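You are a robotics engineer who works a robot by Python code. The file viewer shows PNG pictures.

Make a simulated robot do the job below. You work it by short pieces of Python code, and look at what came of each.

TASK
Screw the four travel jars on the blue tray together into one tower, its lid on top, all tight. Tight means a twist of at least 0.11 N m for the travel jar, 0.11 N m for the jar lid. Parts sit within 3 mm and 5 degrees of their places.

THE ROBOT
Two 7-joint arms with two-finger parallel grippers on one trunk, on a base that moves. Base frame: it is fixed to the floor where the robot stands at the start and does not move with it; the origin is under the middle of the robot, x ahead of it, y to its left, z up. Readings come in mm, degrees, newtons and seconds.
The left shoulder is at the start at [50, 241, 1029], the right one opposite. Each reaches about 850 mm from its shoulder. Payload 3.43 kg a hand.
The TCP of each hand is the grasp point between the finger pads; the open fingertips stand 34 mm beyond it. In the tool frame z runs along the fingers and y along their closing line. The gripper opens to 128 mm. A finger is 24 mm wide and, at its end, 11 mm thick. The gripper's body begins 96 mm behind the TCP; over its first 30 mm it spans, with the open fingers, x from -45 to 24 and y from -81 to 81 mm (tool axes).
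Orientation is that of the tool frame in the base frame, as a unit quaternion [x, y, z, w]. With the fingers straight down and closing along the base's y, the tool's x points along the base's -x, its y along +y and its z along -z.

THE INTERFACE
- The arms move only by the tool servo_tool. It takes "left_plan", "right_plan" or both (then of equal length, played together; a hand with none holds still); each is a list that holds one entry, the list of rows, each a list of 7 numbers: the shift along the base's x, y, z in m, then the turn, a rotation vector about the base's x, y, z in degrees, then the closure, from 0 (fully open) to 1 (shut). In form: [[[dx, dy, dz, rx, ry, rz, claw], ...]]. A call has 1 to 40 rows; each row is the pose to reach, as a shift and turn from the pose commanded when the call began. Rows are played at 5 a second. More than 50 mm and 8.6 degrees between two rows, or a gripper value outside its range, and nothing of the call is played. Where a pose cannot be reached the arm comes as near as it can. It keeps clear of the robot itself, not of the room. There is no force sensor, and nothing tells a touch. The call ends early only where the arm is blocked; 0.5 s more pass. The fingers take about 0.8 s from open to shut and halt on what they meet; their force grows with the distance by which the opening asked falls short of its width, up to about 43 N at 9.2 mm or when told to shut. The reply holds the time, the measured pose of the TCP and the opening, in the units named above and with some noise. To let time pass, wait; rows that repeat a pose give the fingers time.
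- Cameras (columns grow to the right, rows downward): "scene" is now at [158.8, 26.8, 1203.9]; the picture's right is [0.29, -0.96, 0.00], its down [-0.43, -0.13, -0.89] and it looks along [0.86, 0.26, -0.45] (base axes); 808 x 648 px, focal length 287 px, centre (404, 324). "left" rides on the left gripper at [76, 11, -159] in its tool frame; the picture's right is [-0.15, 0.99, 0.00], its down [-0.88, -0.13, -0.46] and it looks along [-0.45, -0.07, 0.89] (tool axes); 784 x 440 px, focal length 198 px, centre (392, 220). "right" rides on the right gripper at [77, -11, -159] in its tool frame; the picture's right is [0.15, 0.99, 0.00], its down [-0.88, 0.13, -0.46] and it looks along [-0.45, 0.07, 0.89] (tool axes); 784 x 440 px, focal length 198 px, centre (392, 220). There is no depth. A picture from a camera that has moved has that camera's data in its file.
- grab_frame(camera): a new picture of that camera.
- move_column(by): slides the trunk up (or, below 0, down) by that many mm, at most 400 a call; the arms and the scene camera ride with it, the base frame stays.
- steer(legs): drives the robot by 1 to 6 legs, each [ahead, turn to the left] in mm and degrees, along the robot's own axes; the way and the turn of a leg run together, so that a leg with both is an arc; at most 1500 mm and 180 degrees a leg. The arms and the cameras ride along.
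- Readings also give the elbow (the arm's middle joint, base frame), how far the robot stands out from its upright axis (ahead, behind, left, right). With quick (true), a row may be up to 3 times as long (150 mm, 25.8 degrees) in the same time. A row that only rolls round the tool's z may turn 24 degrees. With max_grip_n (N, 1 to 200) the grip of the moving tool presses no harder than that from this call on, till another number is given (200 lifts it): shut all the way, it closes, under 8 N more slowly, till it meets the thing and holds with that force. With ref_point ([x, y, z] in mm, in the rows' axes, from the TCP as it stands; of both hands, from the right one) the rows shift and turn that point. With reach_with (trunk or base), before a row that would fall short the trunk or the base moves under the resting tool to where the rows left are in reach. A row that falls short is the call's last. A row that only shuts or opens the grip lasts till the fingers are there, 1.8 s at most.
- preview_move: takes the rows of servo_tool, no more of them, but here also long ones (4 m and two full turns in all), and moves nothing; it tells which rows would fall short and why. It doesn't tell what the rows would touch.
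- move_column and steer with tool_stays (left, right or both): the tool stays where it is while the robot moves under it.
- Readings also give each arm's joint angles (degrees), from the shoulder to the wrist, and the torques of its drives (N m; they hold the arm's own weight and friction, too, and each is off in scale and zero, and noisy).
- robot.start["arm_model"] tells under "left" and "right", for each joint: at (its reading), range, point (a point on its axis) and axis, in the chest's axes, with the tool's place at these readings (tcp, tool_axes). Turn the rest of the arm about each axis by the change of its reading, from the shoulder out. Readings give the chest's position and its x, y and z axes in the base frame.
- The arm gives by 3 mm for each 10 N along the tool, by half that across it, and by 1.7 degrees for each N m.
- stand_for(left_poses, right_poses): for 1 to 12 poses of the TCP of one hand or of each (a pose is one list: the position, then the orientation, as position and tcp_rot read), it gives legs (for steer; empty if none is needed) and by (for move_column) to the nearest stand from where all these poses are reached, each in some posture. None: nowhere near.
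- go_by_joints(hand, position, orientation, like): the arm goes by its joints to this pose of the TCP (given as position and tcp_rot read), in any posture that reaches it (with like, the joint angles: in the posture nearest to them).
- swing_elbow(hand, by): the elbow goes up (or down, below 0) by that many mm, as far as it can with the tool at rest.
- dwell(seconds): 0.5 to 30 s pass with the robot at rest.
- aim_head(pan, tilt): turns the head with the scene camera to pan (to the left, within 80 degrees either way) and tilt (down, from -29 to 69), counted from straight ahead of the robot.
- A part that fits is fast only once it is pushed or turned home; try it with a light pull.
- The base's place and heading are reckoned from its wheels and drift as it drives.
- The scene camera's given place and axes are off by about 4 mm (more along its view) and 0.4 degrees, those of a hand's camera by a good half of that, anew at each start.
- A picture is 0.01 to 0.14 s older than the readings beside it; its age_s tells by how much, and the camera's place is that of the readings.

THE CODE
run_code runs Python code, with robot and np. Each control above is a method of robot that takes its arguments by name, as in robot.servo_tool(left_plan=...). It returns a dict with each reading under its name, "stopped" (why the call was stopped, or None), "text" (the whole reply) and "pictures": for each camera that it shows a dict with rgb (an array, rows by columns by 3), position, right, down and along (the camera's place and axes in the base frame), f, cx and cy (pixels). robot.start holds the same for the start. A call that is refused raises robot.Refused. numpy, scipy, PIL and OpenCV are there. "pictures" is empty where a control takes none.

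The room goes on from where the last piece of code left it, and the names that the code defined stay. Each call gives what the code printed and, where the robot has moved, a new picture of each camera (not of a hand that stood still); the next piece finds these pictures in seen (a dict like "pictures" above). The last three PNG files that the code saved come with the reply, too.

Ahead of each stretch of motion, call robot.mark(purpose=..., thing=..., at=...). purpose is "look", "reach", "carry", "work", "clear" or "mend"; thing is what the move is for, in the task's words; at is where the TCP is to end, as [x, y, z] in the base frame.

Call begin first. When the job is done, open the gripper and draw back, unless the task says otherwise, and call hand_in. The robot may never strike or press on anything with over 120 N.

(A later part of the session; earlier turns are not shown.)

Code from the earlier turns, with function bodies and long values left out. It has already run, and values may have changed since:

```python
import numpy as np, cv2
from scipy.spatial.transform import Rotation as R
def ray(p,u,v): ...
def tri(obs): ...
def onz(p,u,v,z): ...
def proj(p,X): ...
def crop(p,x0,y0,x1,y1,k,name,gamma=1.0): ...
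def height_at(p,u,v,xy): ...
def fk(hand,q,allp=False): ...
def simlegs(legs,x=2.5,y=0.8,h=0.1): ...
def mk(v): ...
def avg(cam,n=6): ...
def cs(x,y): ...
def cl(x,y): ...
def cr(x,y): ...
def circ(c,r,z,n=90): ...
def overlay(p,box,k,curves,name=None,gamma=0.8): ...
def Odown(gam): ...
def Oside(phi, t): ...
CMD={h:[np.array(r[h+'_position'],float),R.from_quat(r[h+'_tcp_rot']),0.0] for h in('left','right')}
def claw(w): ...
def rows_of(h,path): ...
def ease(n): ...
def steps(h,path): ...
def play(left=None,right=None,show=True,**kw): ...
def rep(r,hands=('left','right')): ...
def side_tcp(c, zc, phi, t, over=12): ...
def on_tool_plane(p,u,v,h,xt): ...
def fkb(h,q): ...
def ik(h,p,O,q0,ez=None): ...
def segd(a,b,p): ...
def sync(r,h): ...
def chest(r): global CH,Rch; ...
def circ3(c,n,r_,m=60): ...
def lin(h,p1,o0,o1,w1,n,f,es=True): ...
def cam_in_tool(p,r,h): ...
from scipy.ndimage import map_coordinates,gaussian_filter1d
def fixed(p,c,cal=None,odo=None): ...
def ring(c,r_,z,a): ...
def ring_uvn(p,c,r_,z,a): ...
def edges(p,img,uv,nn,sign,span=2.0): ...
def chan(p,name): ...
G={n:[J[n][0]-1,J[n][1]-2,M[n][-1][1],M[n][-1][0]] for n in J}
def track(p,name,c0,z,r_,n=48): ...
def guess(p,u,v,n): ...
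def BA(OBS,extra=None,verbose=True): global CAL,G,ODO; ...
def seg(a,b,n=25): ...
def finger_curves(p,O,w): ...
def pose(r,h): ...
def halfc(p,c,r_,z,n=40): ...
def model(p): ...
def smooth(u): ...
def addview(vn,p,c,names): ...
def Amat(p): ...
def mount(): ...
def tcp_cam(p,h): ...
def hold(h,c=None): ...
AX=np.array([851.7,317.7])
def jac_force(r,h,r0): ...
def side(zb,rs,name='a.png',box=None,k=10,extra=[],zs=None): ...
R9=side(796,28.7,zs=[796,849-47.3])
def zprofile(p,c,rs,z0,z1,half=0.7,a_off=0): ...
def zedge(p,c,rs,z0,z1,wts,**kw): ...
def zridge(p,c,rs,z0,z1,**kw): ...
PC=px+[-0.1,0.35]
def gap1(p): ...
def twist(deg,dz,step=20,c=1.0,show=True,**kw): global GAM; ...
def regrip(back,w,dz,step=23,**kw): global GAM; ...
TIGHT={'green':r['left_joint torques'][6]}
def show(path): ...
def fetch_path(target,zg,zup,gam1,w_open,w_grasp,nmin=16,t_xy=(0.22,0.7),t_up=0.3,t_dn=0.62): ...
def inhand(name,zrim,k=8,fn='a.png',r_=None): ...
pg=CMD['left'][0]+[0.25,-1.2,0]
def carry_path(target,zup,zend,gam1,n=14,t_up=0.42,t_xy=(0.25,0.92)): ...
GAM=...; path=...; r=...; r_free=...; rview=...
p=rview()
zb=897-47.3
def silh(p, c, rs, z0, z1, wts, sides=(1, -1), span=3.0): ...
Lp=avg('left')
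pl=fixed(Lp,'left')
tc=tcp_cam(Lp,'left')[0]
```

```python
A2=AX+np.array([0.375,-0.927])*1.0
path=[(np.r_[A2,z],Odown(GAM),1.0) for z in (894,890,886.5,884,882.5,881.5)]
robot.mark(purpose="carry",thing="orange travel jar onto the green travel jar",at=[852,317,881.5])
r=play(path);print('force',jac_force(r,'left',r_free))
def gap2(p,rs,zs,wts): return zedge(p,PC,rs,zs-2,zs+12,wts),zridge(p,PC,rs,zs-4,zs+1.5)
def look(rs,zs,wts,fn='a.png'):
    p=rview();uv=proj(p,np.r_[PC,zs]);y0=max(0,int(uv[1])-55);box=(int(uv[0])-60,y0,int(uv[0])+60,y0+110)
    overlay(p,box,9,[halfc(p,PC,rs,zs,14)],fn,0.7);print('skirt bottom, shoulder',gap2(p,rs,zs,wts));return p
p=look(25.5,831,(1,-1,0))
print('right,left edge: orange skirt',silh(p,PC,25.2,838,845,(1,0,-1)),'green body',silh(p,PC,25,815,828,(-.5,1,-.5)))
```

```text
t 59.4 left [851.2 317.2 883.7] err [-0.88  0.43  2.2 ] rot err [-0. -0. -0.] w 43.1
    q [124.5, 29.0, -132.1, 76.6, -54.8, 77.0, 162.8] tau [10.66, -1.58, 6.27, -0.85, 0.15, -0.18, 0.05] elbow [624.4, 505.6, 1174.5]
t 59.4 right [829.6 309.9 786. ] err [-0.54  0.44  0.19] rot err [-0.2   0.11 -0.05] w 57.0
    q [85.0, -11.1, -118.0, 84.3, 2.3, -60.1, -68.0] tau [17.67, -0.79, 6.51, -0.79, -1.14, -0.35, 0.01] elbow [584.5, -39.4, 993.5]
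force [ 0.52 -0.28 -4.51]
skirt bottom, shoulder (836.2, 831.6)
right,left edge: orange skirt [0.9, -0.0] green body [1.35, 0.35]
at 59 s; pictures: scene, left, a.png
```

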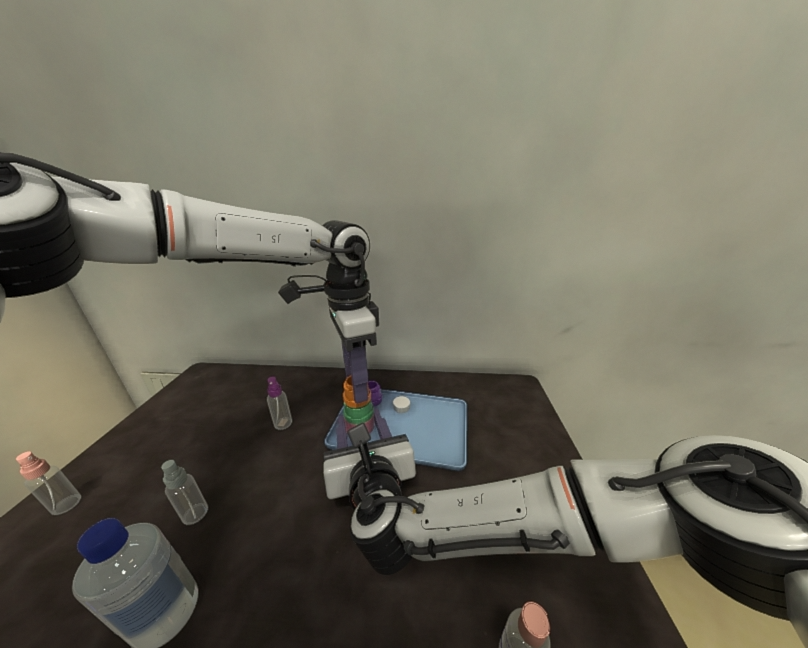

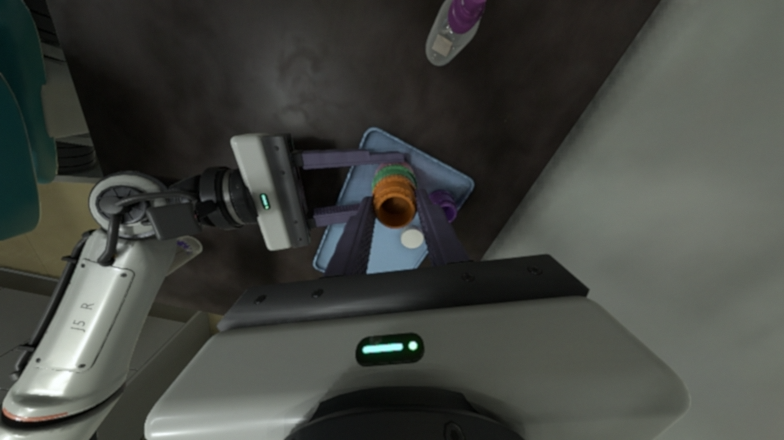

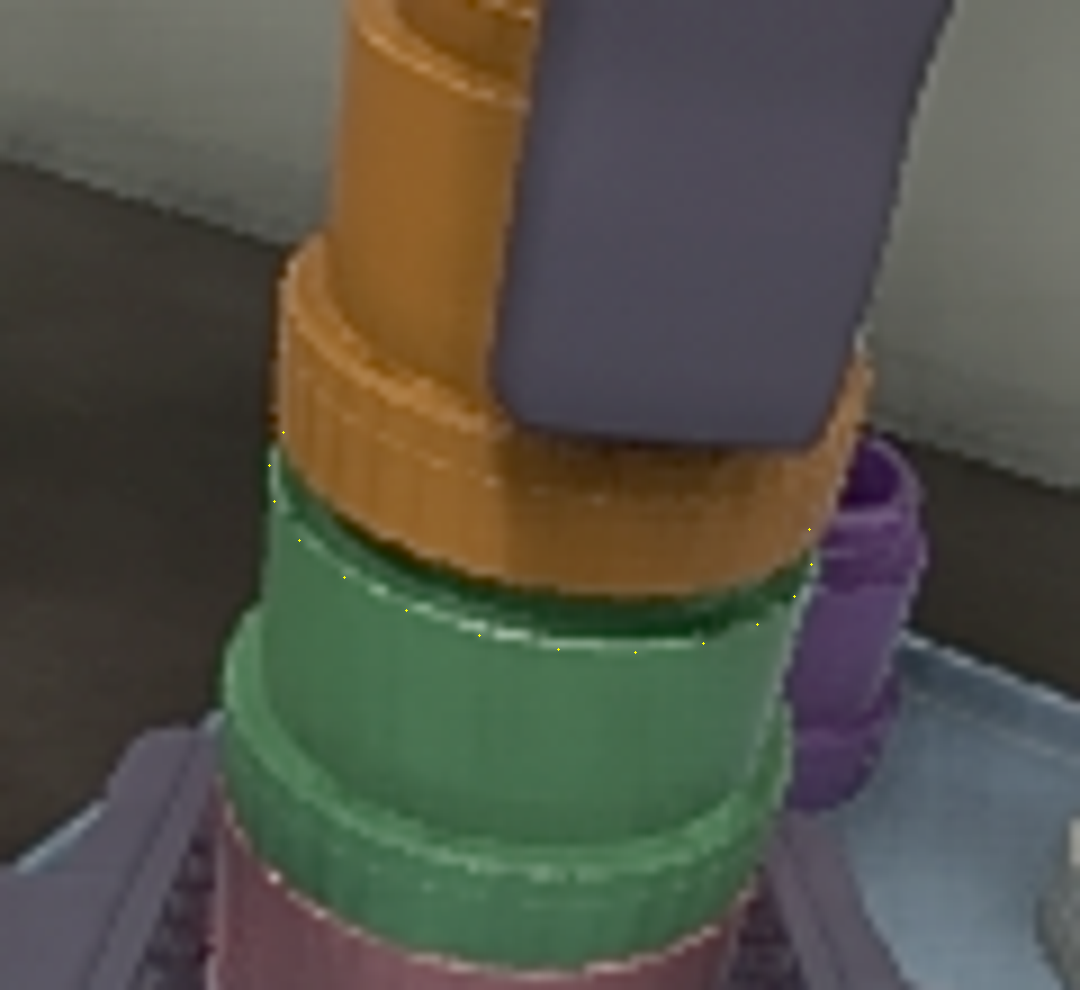

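```python
robot.mark(purpose="work",thing="screw the orange travel jar onto the green travel jar",at=[852,317,879])
r=twist(330,-2.2,step=21);print('force',jac_force(r,'left',r_free))
p=look(25.5,831,(1,-1,0))
```

```text
t 63.1 left [852.4 317.3 880. ] err [0.32 0.53 0.7 ] rot err [ 0.11 -0.03 -0.02] w 43.2
    q [105.0, 36.6, -98.2, 76.6, -78.6, 93.6, -159.9] tau [11.06, -1.14, 7.17, 0.6, 0.14, -0.25, 0.01] elbow [643.9, 537.6, 1092.7]
t 63.1 right [829.5 309.5 786. ] err [-0.64  0.04  0.19] rot err [-0.23  0.1  -0.21] w 57.0
    q [85.0, -11.1, -118.0, 84.3, 2.4, -60.2, -68.0] tau [17.84, -2.26, 7.07, -0.57, -1.37, -0.07, -0.06] elbow [584.5, -39.4, 993.5]
force [ 0.1  -1.01 -3.09]
skirt bottom, shoulder (833.1, 831.6)
at 63 s; pictures: scene, left, a.png
```

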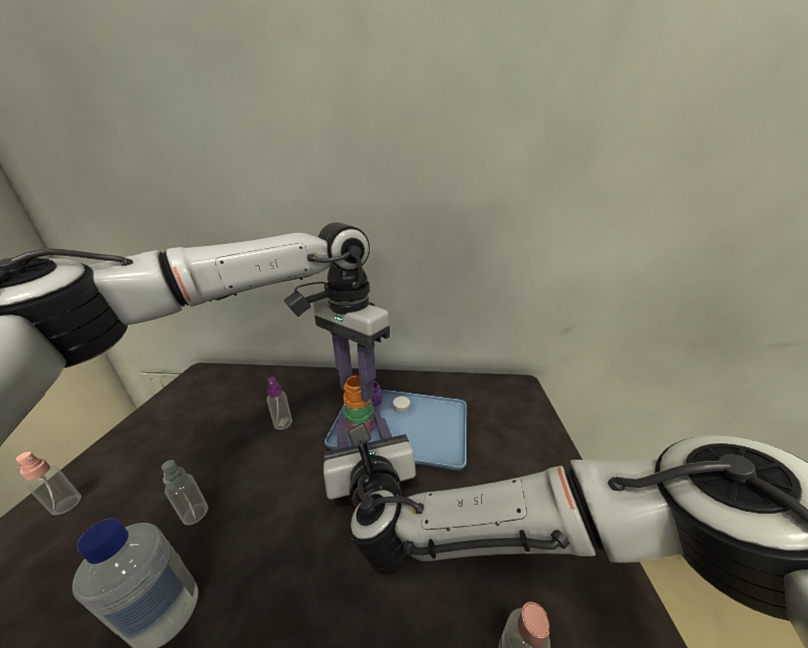

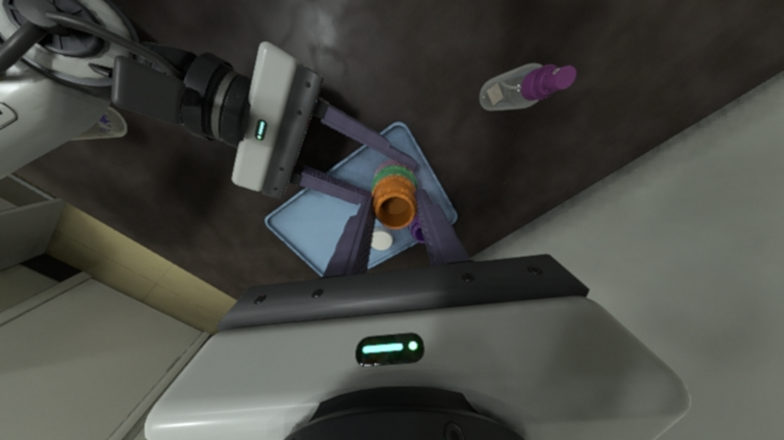

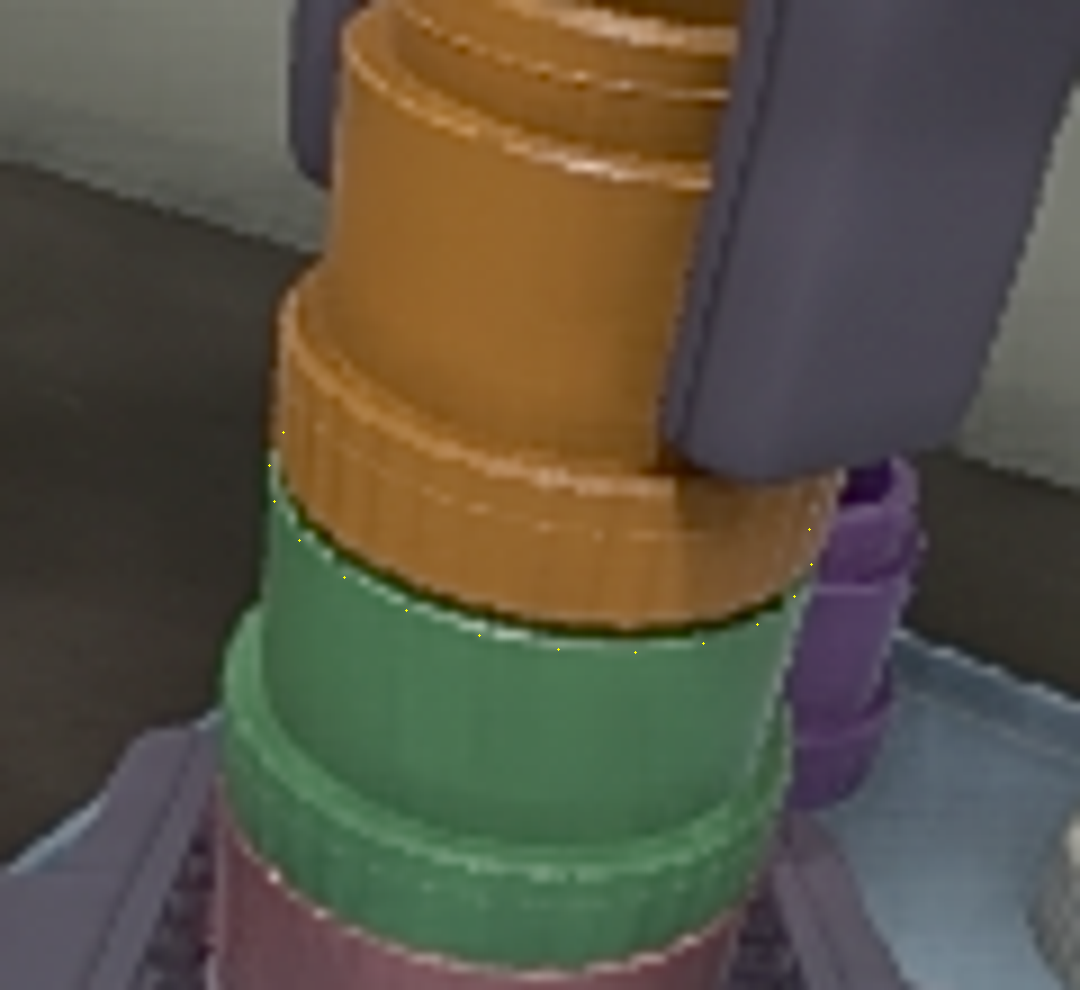

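```python
def finish(first,dz,rs,zs,wts,lim=-0.2,more=35,nmax=3):
    r=twist(first,dz,step=20,show=False)
    for i in range(nmax+1):
        t7=r['left_joint torques'][6];yaw=(R.from_quat(r['right_tcp_rot'])*CMD['right'][1].inv()).as_rotvec(degrees=True)[2]
        print('gam',GAM,'left tau7',t7,'holder yaw',round(yaw,2),'q6',r['right_joint angles'][5],'w',r['left_grip_width'],'q7',r['left_joint angles'][6])
        p=look(rs,zs,wts)
        if t7<lim or i==nmax or r['left_joint angles'][6]-more<-168: break
        r=twist(more,-0.15,step=18,show=False)
    rep(r);return r
robot.mark(purpose="work",thing="screw the orange travel jar tight",at=[852,317,879])
r=regrip(325,54,1.7,max_grip_n=17)
r=finish(225,-1.9,25.5,831,(1,-1,0))
```

```text
t 68.4 left [852.  317.3 880. ] err [-0.08  0.53 -1.  ] rot err [-0.22 -0.13  0.32] w 42.9
    q [121.7, 31.1, -126.7, 76.9, -59.2, 79.4, 159.9] tau [12.66, -1.52, 7.21, -1.14, 0.14, -0.09, 0.02] elbow [627.7, 515.1, 1159.2]
t 68.4 right [829.7 309.7 786.1] err [-0.44  0.24  0.29] rot err [-0.23  0.1  -0.21] w 57.0
    q [85.3, -11.0, -117.8, 84.6, 2.7, -60.1, -68.2] tau [17.24, -0.64, 6.32, -0.75, -1.06, -0.31, 0.0] elbow [588.3, -40.7, 993.1]
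gam 70.0 left tau7 -0.15 holder yaw -0.3 q6 -60.4 w 42.6 q7 -60.6
skirt bottom, shoulder (832.3, 831.9)
gam 35.0 left tau7 -0.29 holder yaw -0.65 q6 -60.9 w 43.4 q7 -94.8
skirt bottom, shoulder (832.3, 831.8)
t 72.0 left [853.2 317.6 880.4] err [1.12 0.83 1.45] rot err [0.04 0.25 0.75] w 43.4
    q [107.5, 36.2, -102.4, 76.4, -75.9, 91.6, -94.8] tau [11.81, -2.27, 8.2, 0.77, 0.01, -0.45, -0.29] elbow [642.7, 534.2, 1107.4]
t 72.0 right [831.6 308.8 785.6] err [ 1.46 -0.66 -0.21] rot err [-0.03  0.05 -0.65] w 57.0
    q [85.0, -11.3, -117.8, 84.2, 2.9, -60.9, -68.1] tau [16.77, -1.85, 6.35, 0.52, -1.44, 0.31, -0.15] elbow [585.6, -39.0, 992.7]
at 72 s; pictures: scene, left, a.png
```

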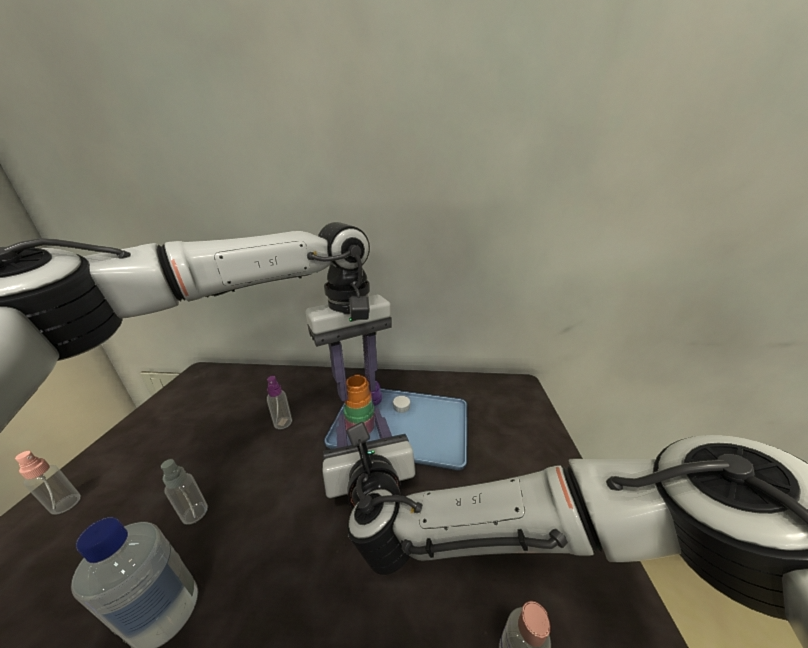

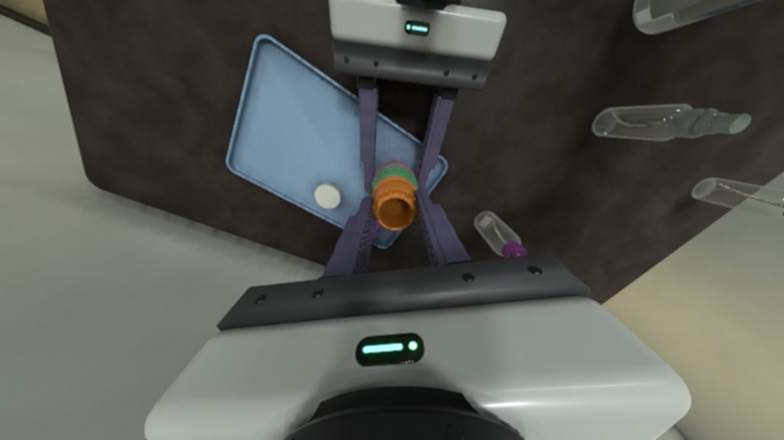

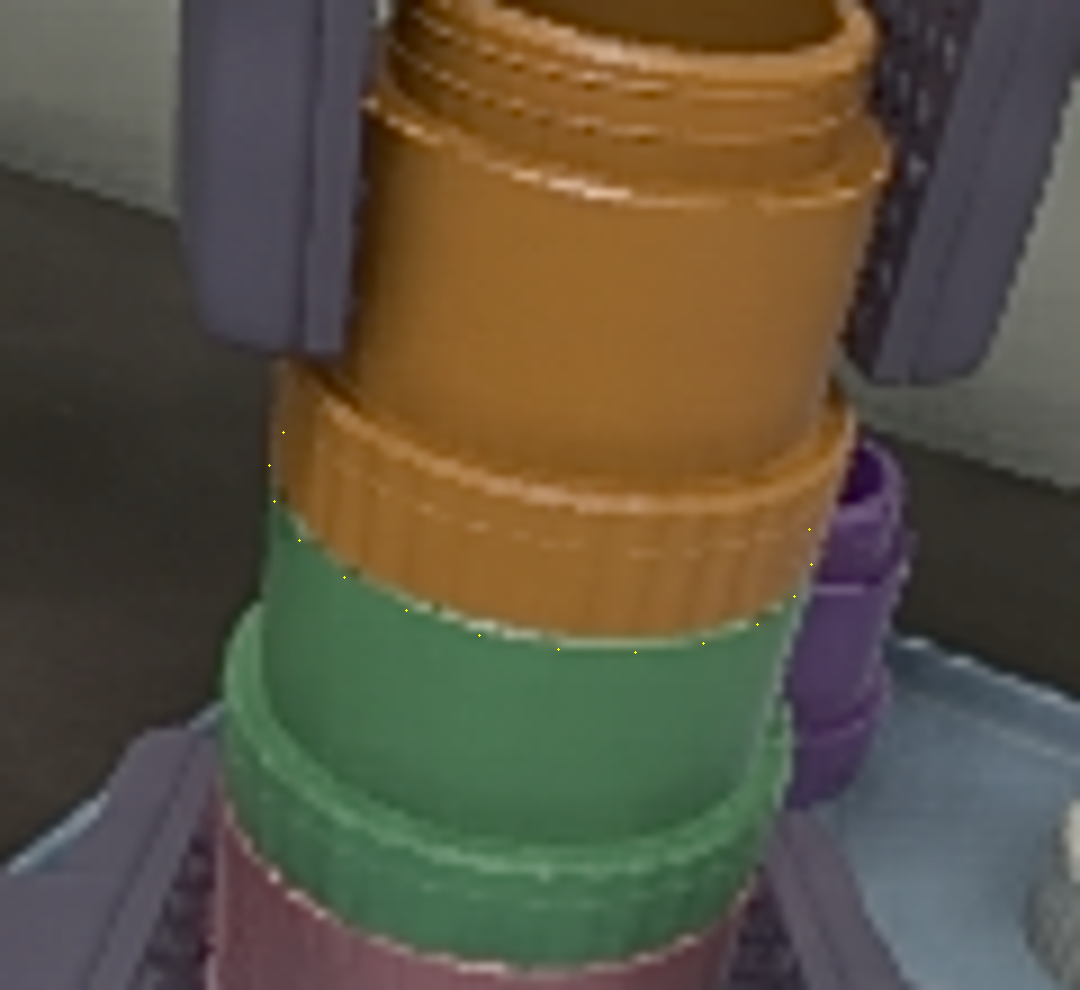

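```python
TIGHT['orange']=r['left_joint torques'][6];chest(r)
q,e=ik('left',np.r_[G['purple'][:2],811.5],Odown(305),np.array([100,20,-115,48,-65,80,160.]),1085);print(q.round(),e)
path=fetch_path(G['purple'],811.5,926,305,54,50,t_xy=(0.25,0.55),t_up=0.3,t_dn=0.5);show(path);print(len(path),steps('left',path))
pv=robot.preview_move(left_plan=[rows_of('left',path)]);print(pv['text'])
if 'every row' in pv['text']:
    robot.mark(purpose="reach",thing="purple travel jar",at=[928.9,309,811.5])
    r=play(path);GAM=305.0
    inhand('purple',804.8)
    look(25.5,831,(1,-1,0),'b.png')
```

```text
[ 103.   21. -118.   48.  -65.   81.  158.] 2.6962459557374712e-05
[852. 317. 879.] 35 54 | [852. 317. 880.] 43 54 | [852. 317. 884.] 51 54 | [852. 317. 889.] 60 54 | [852. 317. 896.] 68 54 | [852. 317. 903.] 76 54 | [852. 317. 910.] 84 54 | [852. 317. 916.] 92 54 | [852. 317. 921.] 100 54 | [853. 317. 925.] 109 54 | [858. 316. 926.] 117 54 | [867. 315. 926.] 125 54 | [877. 314. 926.] 133 54 | [888. 313. 926.] 141 53 | [900. 312. 926.] 150 53 | [910. 311. 926.] 158 52 | [920. 310. 926.] 166 51 | [926. 309. 926.] 174 51 | [929. 309. 923.] 182 50 | [929. 309. 919.] 190 50 | [929. 309. 913.] 199 50 | [929. 309. 905.] 207 50 | [929. 309. 896.] 215 50 | [929. 309. 887.] 223 50 | [929. 309. 877.] 231 50 | [929. 309. 866.] 240 50 | [929. 309. 856.] 248 50 | [929. 309. 846.] 256 50 | [929. 309. 837.] 264 50 | [929. 309. 828.] 272 50 | [929. 309. 821.] 280 50 | [929. 309. 816.] 289 50 | [929. 309. 813.] 297 50 | [929. 309. 812.] 305 50 | 
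34 (np.float64(11.6), np.float64(8.2))
every row is in reach
t 79.7 left [928.1 307.8 811.1] err [-0.77 -1.21 -0.4 ] rot err [-0.05  0.15  0.23] w 50.0
    q [104.4, 20.4, -123.0, 48.6, -61.0, 79.3, 157.3] tau [14.73, -0.11, 5.65, -0.94, 0.03, -0.18, 0.07] elbow [669.8, 453.5, 1095.0]
t 79.7 right [829.8 309.6 786.8] err [-0.34  0.14  0.99] rot err [-0.08  0.06  0.19] w 57.0
    q [84.8, -11.1, -118.1, 84.2, 2.2, -60.1, -67.9] tau [16.93, -0.28, 6.48, -1.07, -1.13, -0.27, 0.01] elbow [586.2, -39.4, 994.1]
purple offset in tool x,y [-0.56  0.41] in base [ 0.66 -0.22] r 11.96 frac 0.8333333333333334
skirt bottom, shoulder (832.3, 831.8)
at 80 s; pictures: scene, left, a.png, b.png
```

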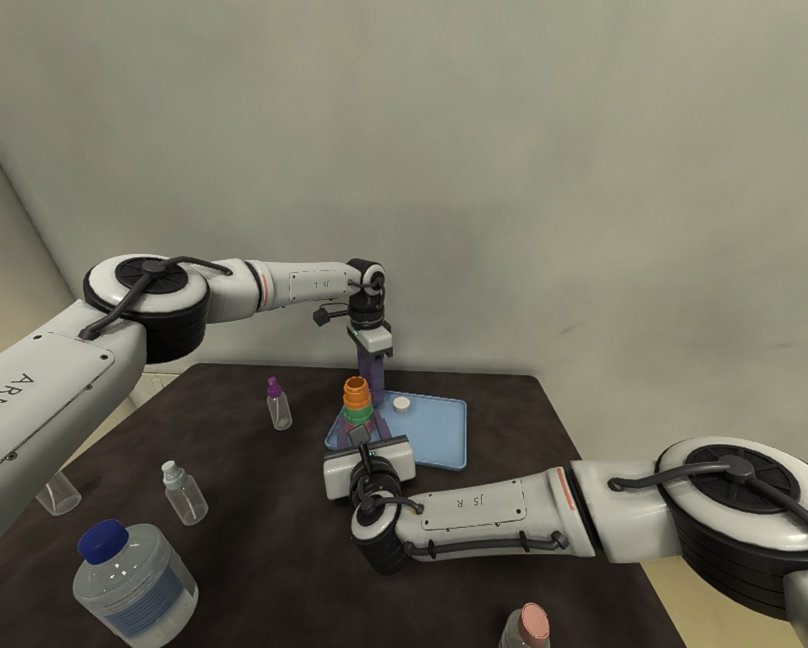

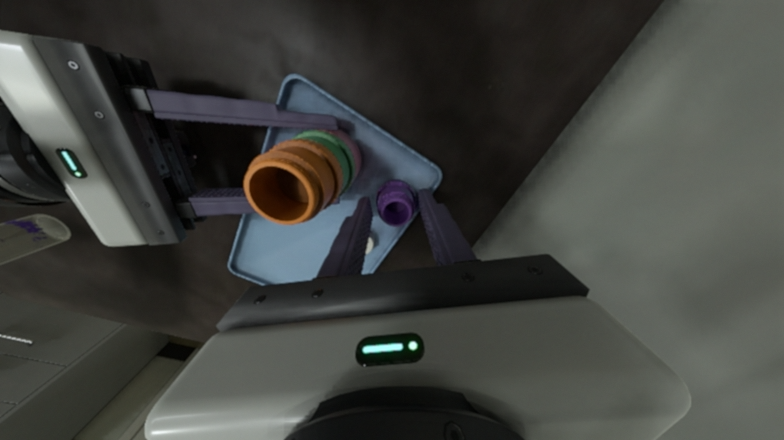

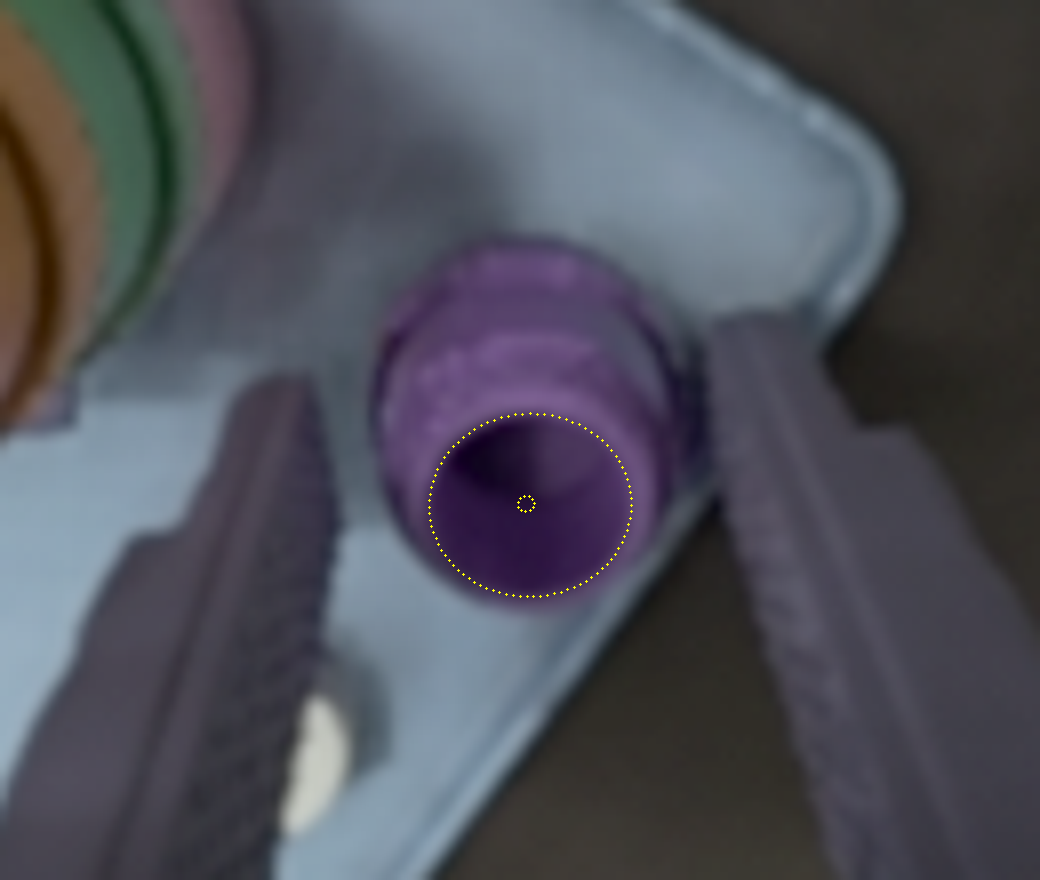

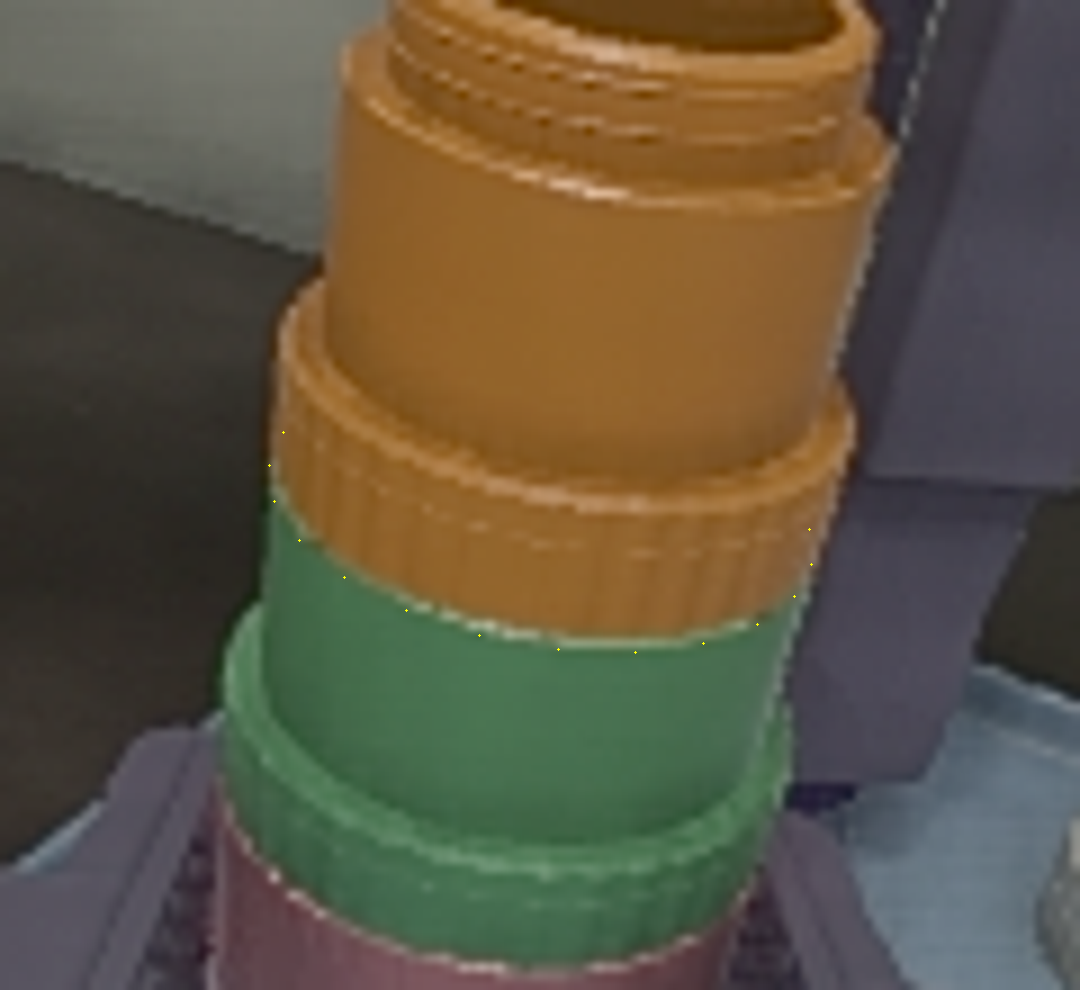

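```python
pg=CMD['left'][0]+[0.5,-0.2,0]
robot.mark(purpose="reach",thing="purple travel jar",at=pg.tolist())
r=play([(pg,Odown(GAM),1.0)],max_grip_n=15)
off=inhand('purple',804.8)
if 33<r['left_grip_width']<39:
    path=carry_path(A2,938,932,300,n=14,t_up=0.55,t_xy=(0.42,0.92));show(path);print(steps('left',path))
    robot.mark(purpose="carry",thing="purple travel jar onto the orange travel jar",at=[852,317,932])
    r=play(path);GAM=300.0;r_free=r
    p=rview();zb=932-47.3
    overlay(p,(355,40,465,170),8,[halfc(p,PC,22,866,20),halfc(p,PC,21.8,zb,20)],'b.png',0.7)
    print('right,left edge: purple skirt',silh(p,PC,21.8,zb+1,zb+9,(0.5,-1,0.5)),'orange body',silh(p,PC,21.8,851,863,(1,0,-1)))
    print('purple bottom',zedge(p,PC,21.8,878,892,(0,-1,1)),'orange shoulder',zridge(p,PC,22,861,870))
    Lp=avg('left');pl=fixed(Lp,'left');tc=tcp_cam(Lp,'left')[0];dz=tc[2]-932
    overlay(pl,(355,145,435,240),11,[halfc(pl,tc,21.8,zb+dz,24),halfc(pl,tc,22,866+dz,24),halfc(pl,tc,25.5,840+dz,24),halfc(pl,tc,28.7,805+dz,24)],'a.png',0.7)
```

```text
t 81.5 left [929.9 309.  810.5] err [ 0.53  0.19 -1.  ] rot err [0.   0.26 0.33] w 36.2
    q [104.2, 20.1, -122.9, 47.8, -61.0, 79.5, 156.9] tau [14.14, -0.84, 6.36, -1.32, 0.16, -0.01, 0.01] elbow [667.0, 446.1, 1093.8]
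t 81.5 right [829.9 309.4 786.8] err [-0.24 -0.06  0.99] rot err [-0.08  0.06  0.19] w 57.0
    q [84.8, -11.1, -118.1, 84.2, 2.1, -60.1, -67.9] tau [17.19, -0.46, 6.22, -0.48, -1.15, -0.42, 0.01] elbow [586.2, -39.4, 994.1]
purple offset in tool x,y [-1.06 -1.11] in base [-0.3  -1.51] r 12.86 frac 0.6041666666666666
[929. 309. 817.] 305 0 | [929. 309. 833.] 305 0 | [929. 309. 854.] 305 0 | [929. 309. 878.] 305 0 | [929. 309. 902.] 305 0 | [929. 309. 922.] 305 0 | [924. 309. 935.] 305 0 | [912. 311. 938.] 304 0 | [897. 312. 938.] 303 0 | [881. 314. 938.] 302 0 | [866. 315. 937.] 301 0 | [855. 316. 935.] 300 0 | [852. 317. 933.] 300 0 | [852. 317. 932.] 300 0 | 
(np.float64(24.3), np.float64(1.1))
t 84.5 left [851.7 318.  932.3] err [-0.38  1.23  0.3 ] rot err [0.06 0.1  0.16] w 36.2
    q [124.3, 30.4, -122.8, 72.7, -58.2, 87.0, 163.7] tau [12.04, -1.39, 7.22, -1.45, 0.15, -0.04, 0.03] elbow [621.4, 511.1, 1174.2]
t 84.5 right [829.9 309.4 786.8] err [-0.24 -0.06  0.99] rot err [-0.08  0.06  0.19] w 57.0
    q [85.3, -11.0, -117.8, 84.6, 2.6, -60.2, -68.1] tau [17.16, -0.94, 6.27, -0.53, -1.07, -0.33, -0.02] elbow [586.9, -40.0, 991.3]
right,left edge: purple skirt [0.65, -0.4] orange body [0.4, -0.25]
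purple bottom 885.2 orange shoulder 866.2
at 85 s; pictures: scene, left, b.png, a.png
```

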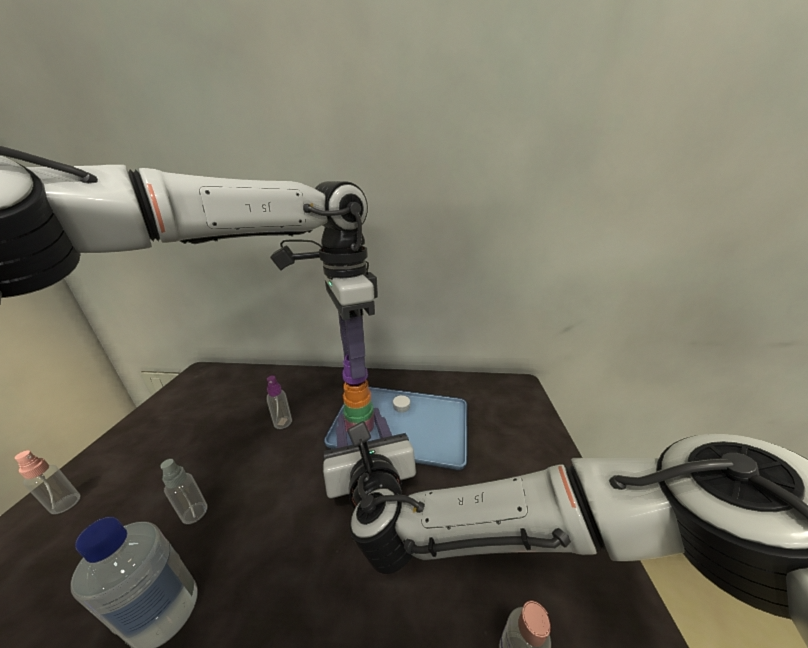

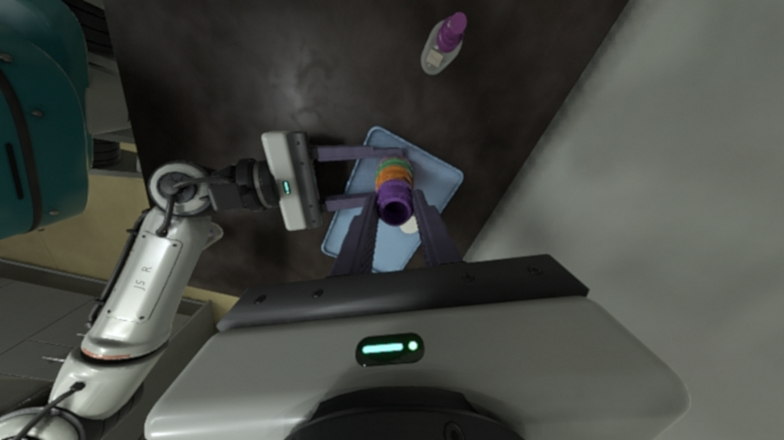

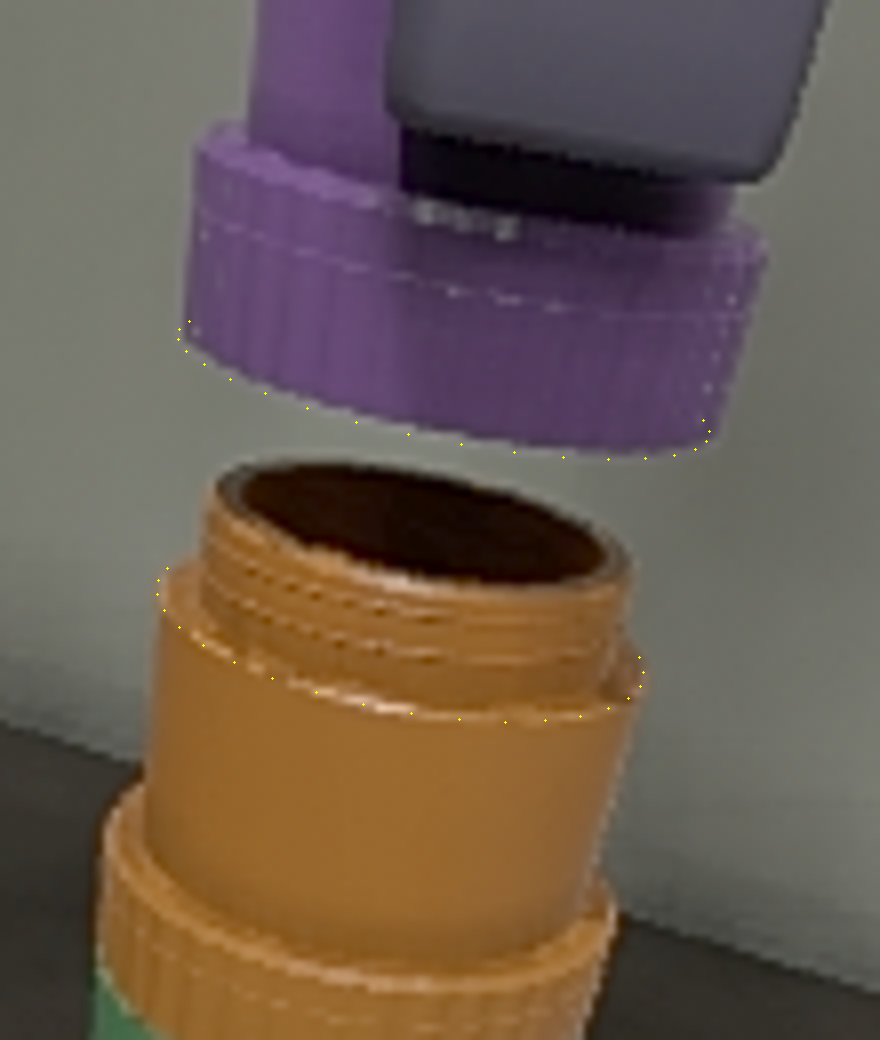

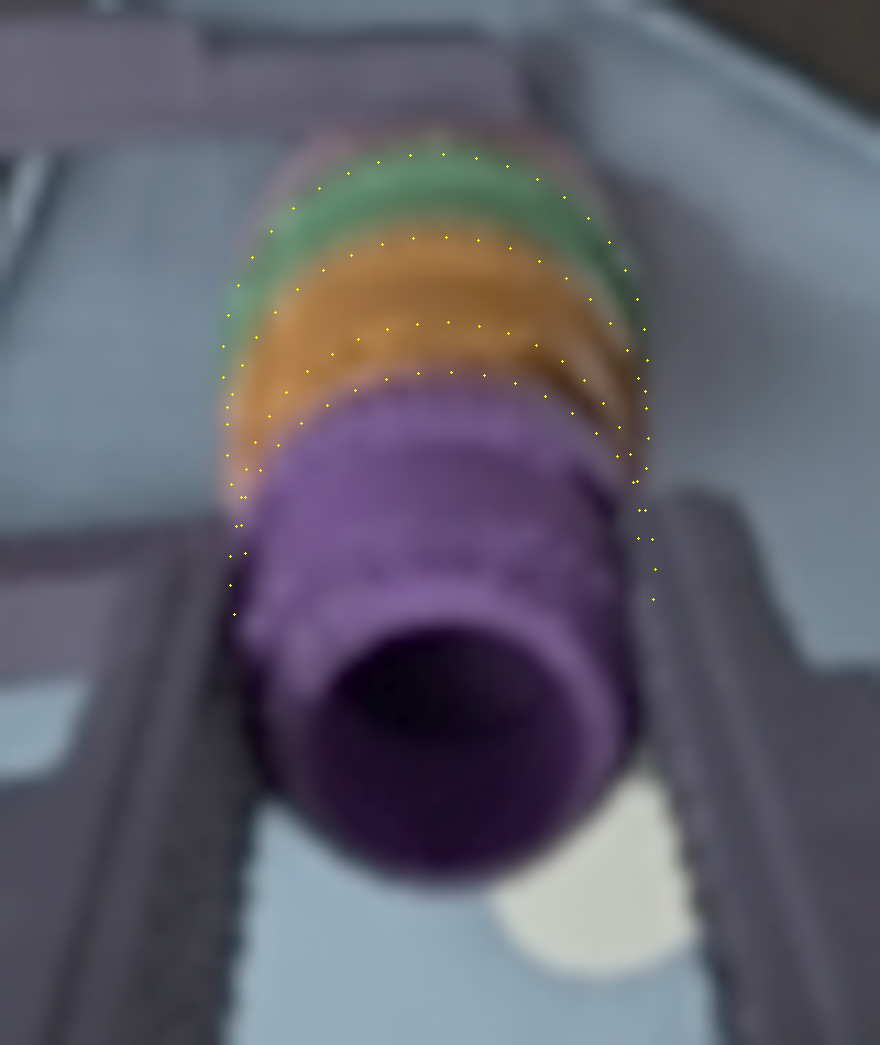

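```python
path=[(np.r_[A2,z],Odown(GAM),1.0) for z in (929,925,921,918.5,916.8,915.7)]
robot.mark(purpose="carry",thing="purple travel jar onto the orange travel jar",at=[852,317,915.7])
r=play(path);print('force',jac_force(r,'left',r_free))
p=look(22,866,(-1,-1,2),'b.png');g0=gap2(p,22,866,(-1,-1,2))
if 3.5<g0[0]-866.2<5.6:
    robot.mark(purpose="work",thing="screw the purple travel jar onto the orange travel jar",at=[852,317,913.5])
    r=twist(330,-2.2,step=21);print('force',jac_force(r,'left',r_free))
    p=look(22,866,(-1,-1,2))
```

```text
t 85.9 left [850.8 318.  918.5] err [-1.28  1.23  2.8 ] rot err [0.06 0.1  0.25] w 36.2
    q [123.2, 30.8, -123.2, 73.8, -59.0, 85.3, 164.2] tau [10.84, -1.2, 6.3, -0.51, 0.13, -0.36, 0.03] elbow [626.7, 512.4, 1170.0]
t 85.9 right [829.8 309.4 786.8] err [-0.34 -0.06  0.99] rot err [-0.08  0.06  0.19] w 57.0
    q [85.2, -11.0, -117.8, 84.5, 2.5, -60.1, -68.1] tau [17.16, -1.26, 6.7, -1.07, -1.31, -0.31, -0.02] elbow [586.9, -40.0, 991.3]
force [ 0.89 -0.86 -4.11]
skirt bottom, shoulder (870.8, 866.1)
t 89.5 left [851.4 317.7 916.1] err [-0.68  0.93  2.6 ] rot err [0.25 0.05 0.09] w 36.2
    q [106.3, 35.7, -94.7, 74.4, -78.6, 98.4, -160.3] tau [11.32, -1.73, 7.17, 0.48, 0.24, -0.33, -0.04] elbow [644.5, 533.3, 1103.4]
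t 89.5 right [829.8 309.2 786.7] err [-0.34 -0.26  0.89] rot err [-0.05  0.04 -0.24] w 57.0
    q [84.7, -11.1, -118.2, 84.1, 1.9, -60.2, -67.7] tau [17.77, -1.94, 7.4, 0.66, -1.6, -0.01, -0.04] elbow [583.7, -38.2, 997.7]
force [-0.   -1.57 -2.17]
skirt bottom, shoulder (867.2, 866.1)
at 90 s; pictures: scene, left, b.png, a.png
```

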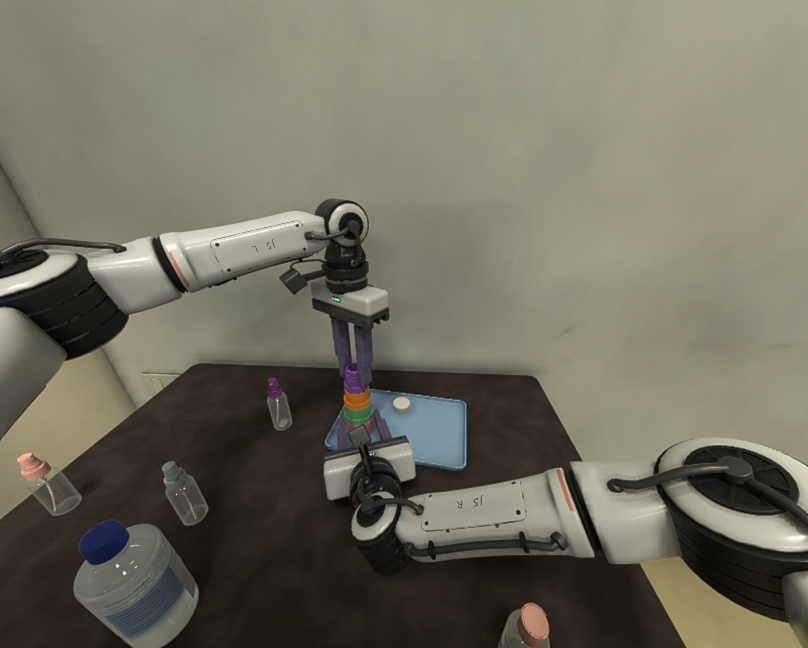

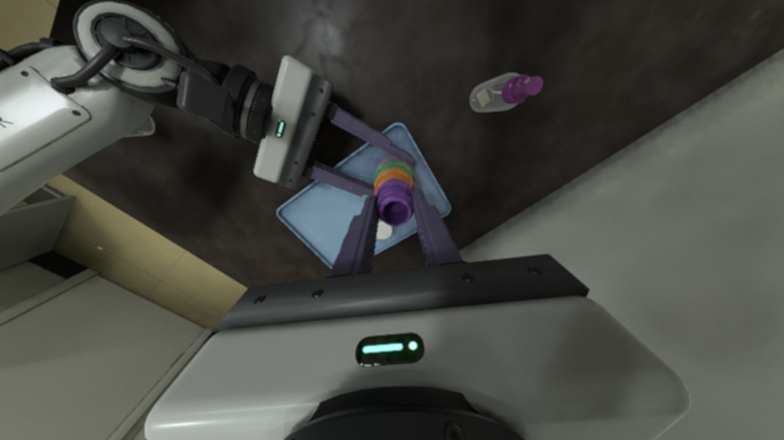

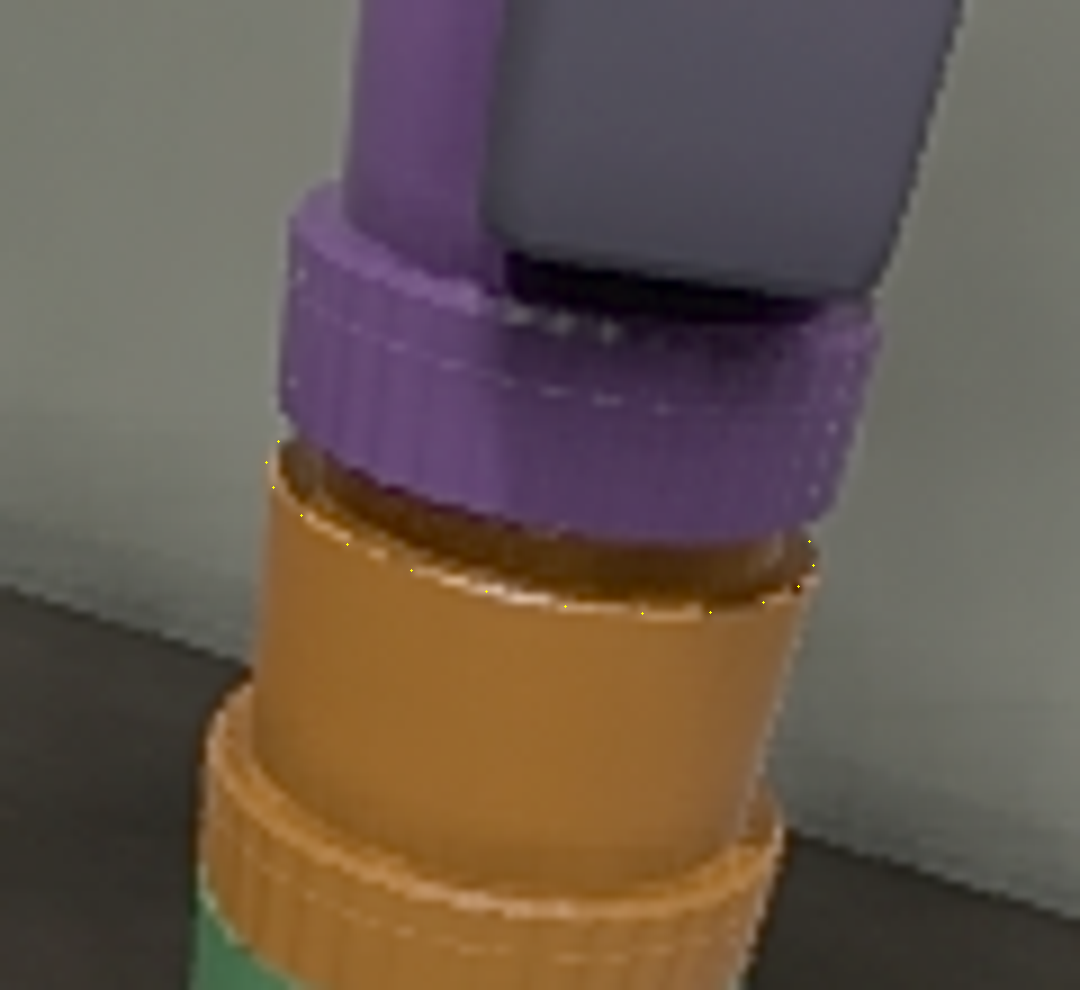

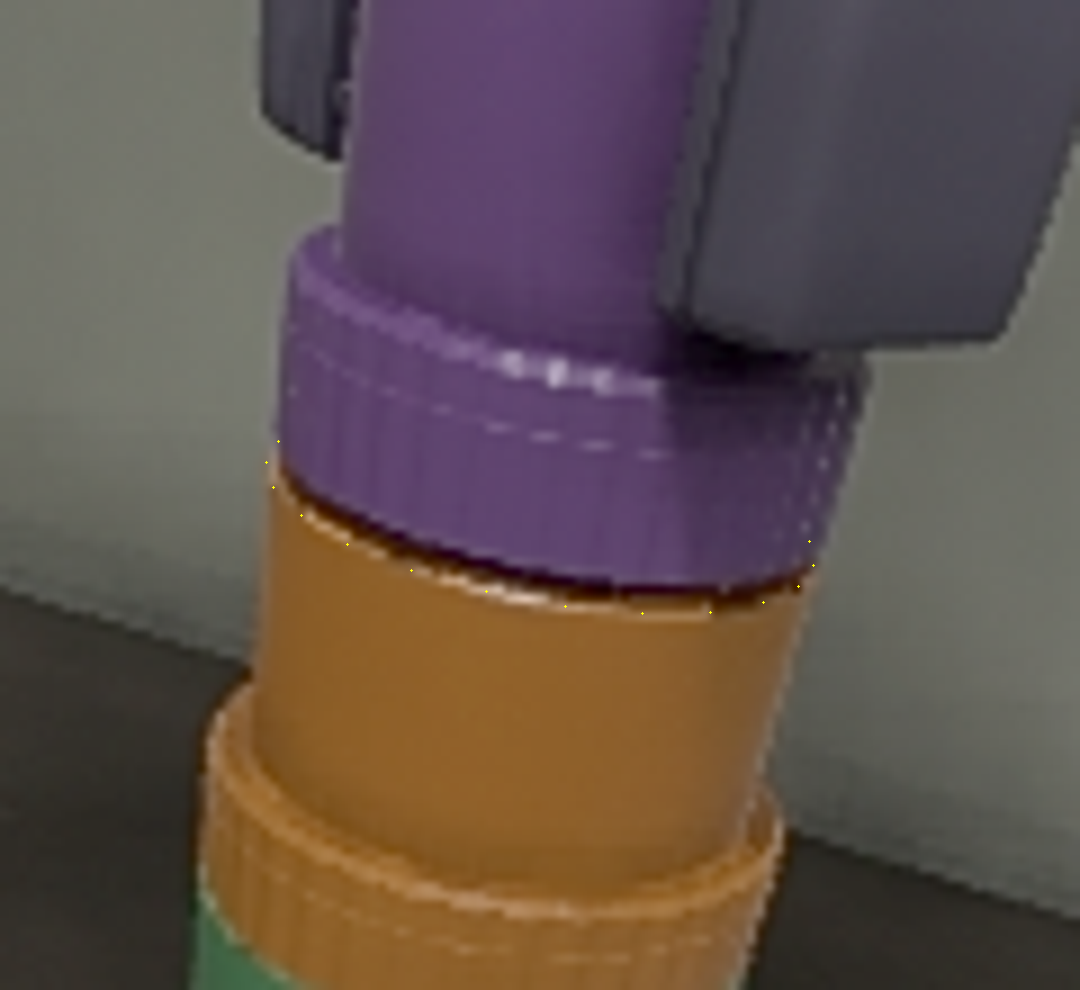

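```python
robot.mark(purpose="work",thing="screw the purple travel jar tight",at=[852,317,913.5])
r=regrip(325,47,1.7,max_grip_n=20)
r=finish(252,-1.9,22,866,(-1,-1,2),more=25)
```

```text
t 94.8 left [851.4 317.5 915.9] err [-0.68  0.73  0.7 ] rot err [ 0.1  -0.06 -0.09] w 35.9
    q [122.1, 31.4, -121.5, 74.3, -60.5, 85.6, 159.7] tau [11.96, -1.7, 7.4, -1.23, 0.22, 0.0, 0.06] elbow [625.1, 515.8, 1165.4]
t 94.8 right [829.8 309.4 786.8] err [-0.34 -0.06  0.99] rot err [-0.1   0.06  0.04] w 57.0
    q [85.2, -11.0, -117.9, 84.5, 2.5, -60.2, -68.1] tau [17.48, -0.68, 6.37, -0.85, -1.03, -0.31, 0.0] elbow [587.8, -40.0, 992.8]
gam 43.0 left tau7 -0.2 holder yaw -0.47 q6 -60.5 w 36.2 q7 -87.3
skirt bottom, shoulder (866.5, 866.1)
gam 18.0 left tau7 -0.12 holder yaw -0.4 q6 -60.4 w 36.0 q7 -112.3
skirt bottom, shoulder (866.5, 866.2)
gam -7.0 left tau7 -0.15 holder yaw -0.32 q6 -60.5 w 36.0 q7 -137.0
skirt bottom, shoulder (866.5, 866.1)
gam -32.0 left tau7 -0.33 holder yaw -0.49 q6 -60.9 w 35.9 q7 -162.1
skirt bottom, shoulder (866.4, 866.1)
t 100.2 left [852.5 317.3 914.1] err [0.42 0.53 1.25] rot err [-0.03 -0.11  0.42] w 35.9
    q [106.8, 35.8, -95.0, 74.5, -78.3, 98.3, -162.1] tau [12.57, -1.88, 8.85, 0.43, 0.23, 0.02, -0.33] elbow [645.6, 529.2, 1103.2]
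t 100.2 right [829.7 309.5 786.8] err [-0.44  0.04  0.99] rot err [-0.01  0.05 -0.49] w 57.0
    q [85.1, -11.3, -117.7, 84.4, 2.9, -60.9, -68.1] tau [17.0, -1.38, 6.51, -0.56, -1.23, -0.11, -0.21] elbow [583.9, -40.1, 990.1]
at 100 s; pictures: scene, a.png
```

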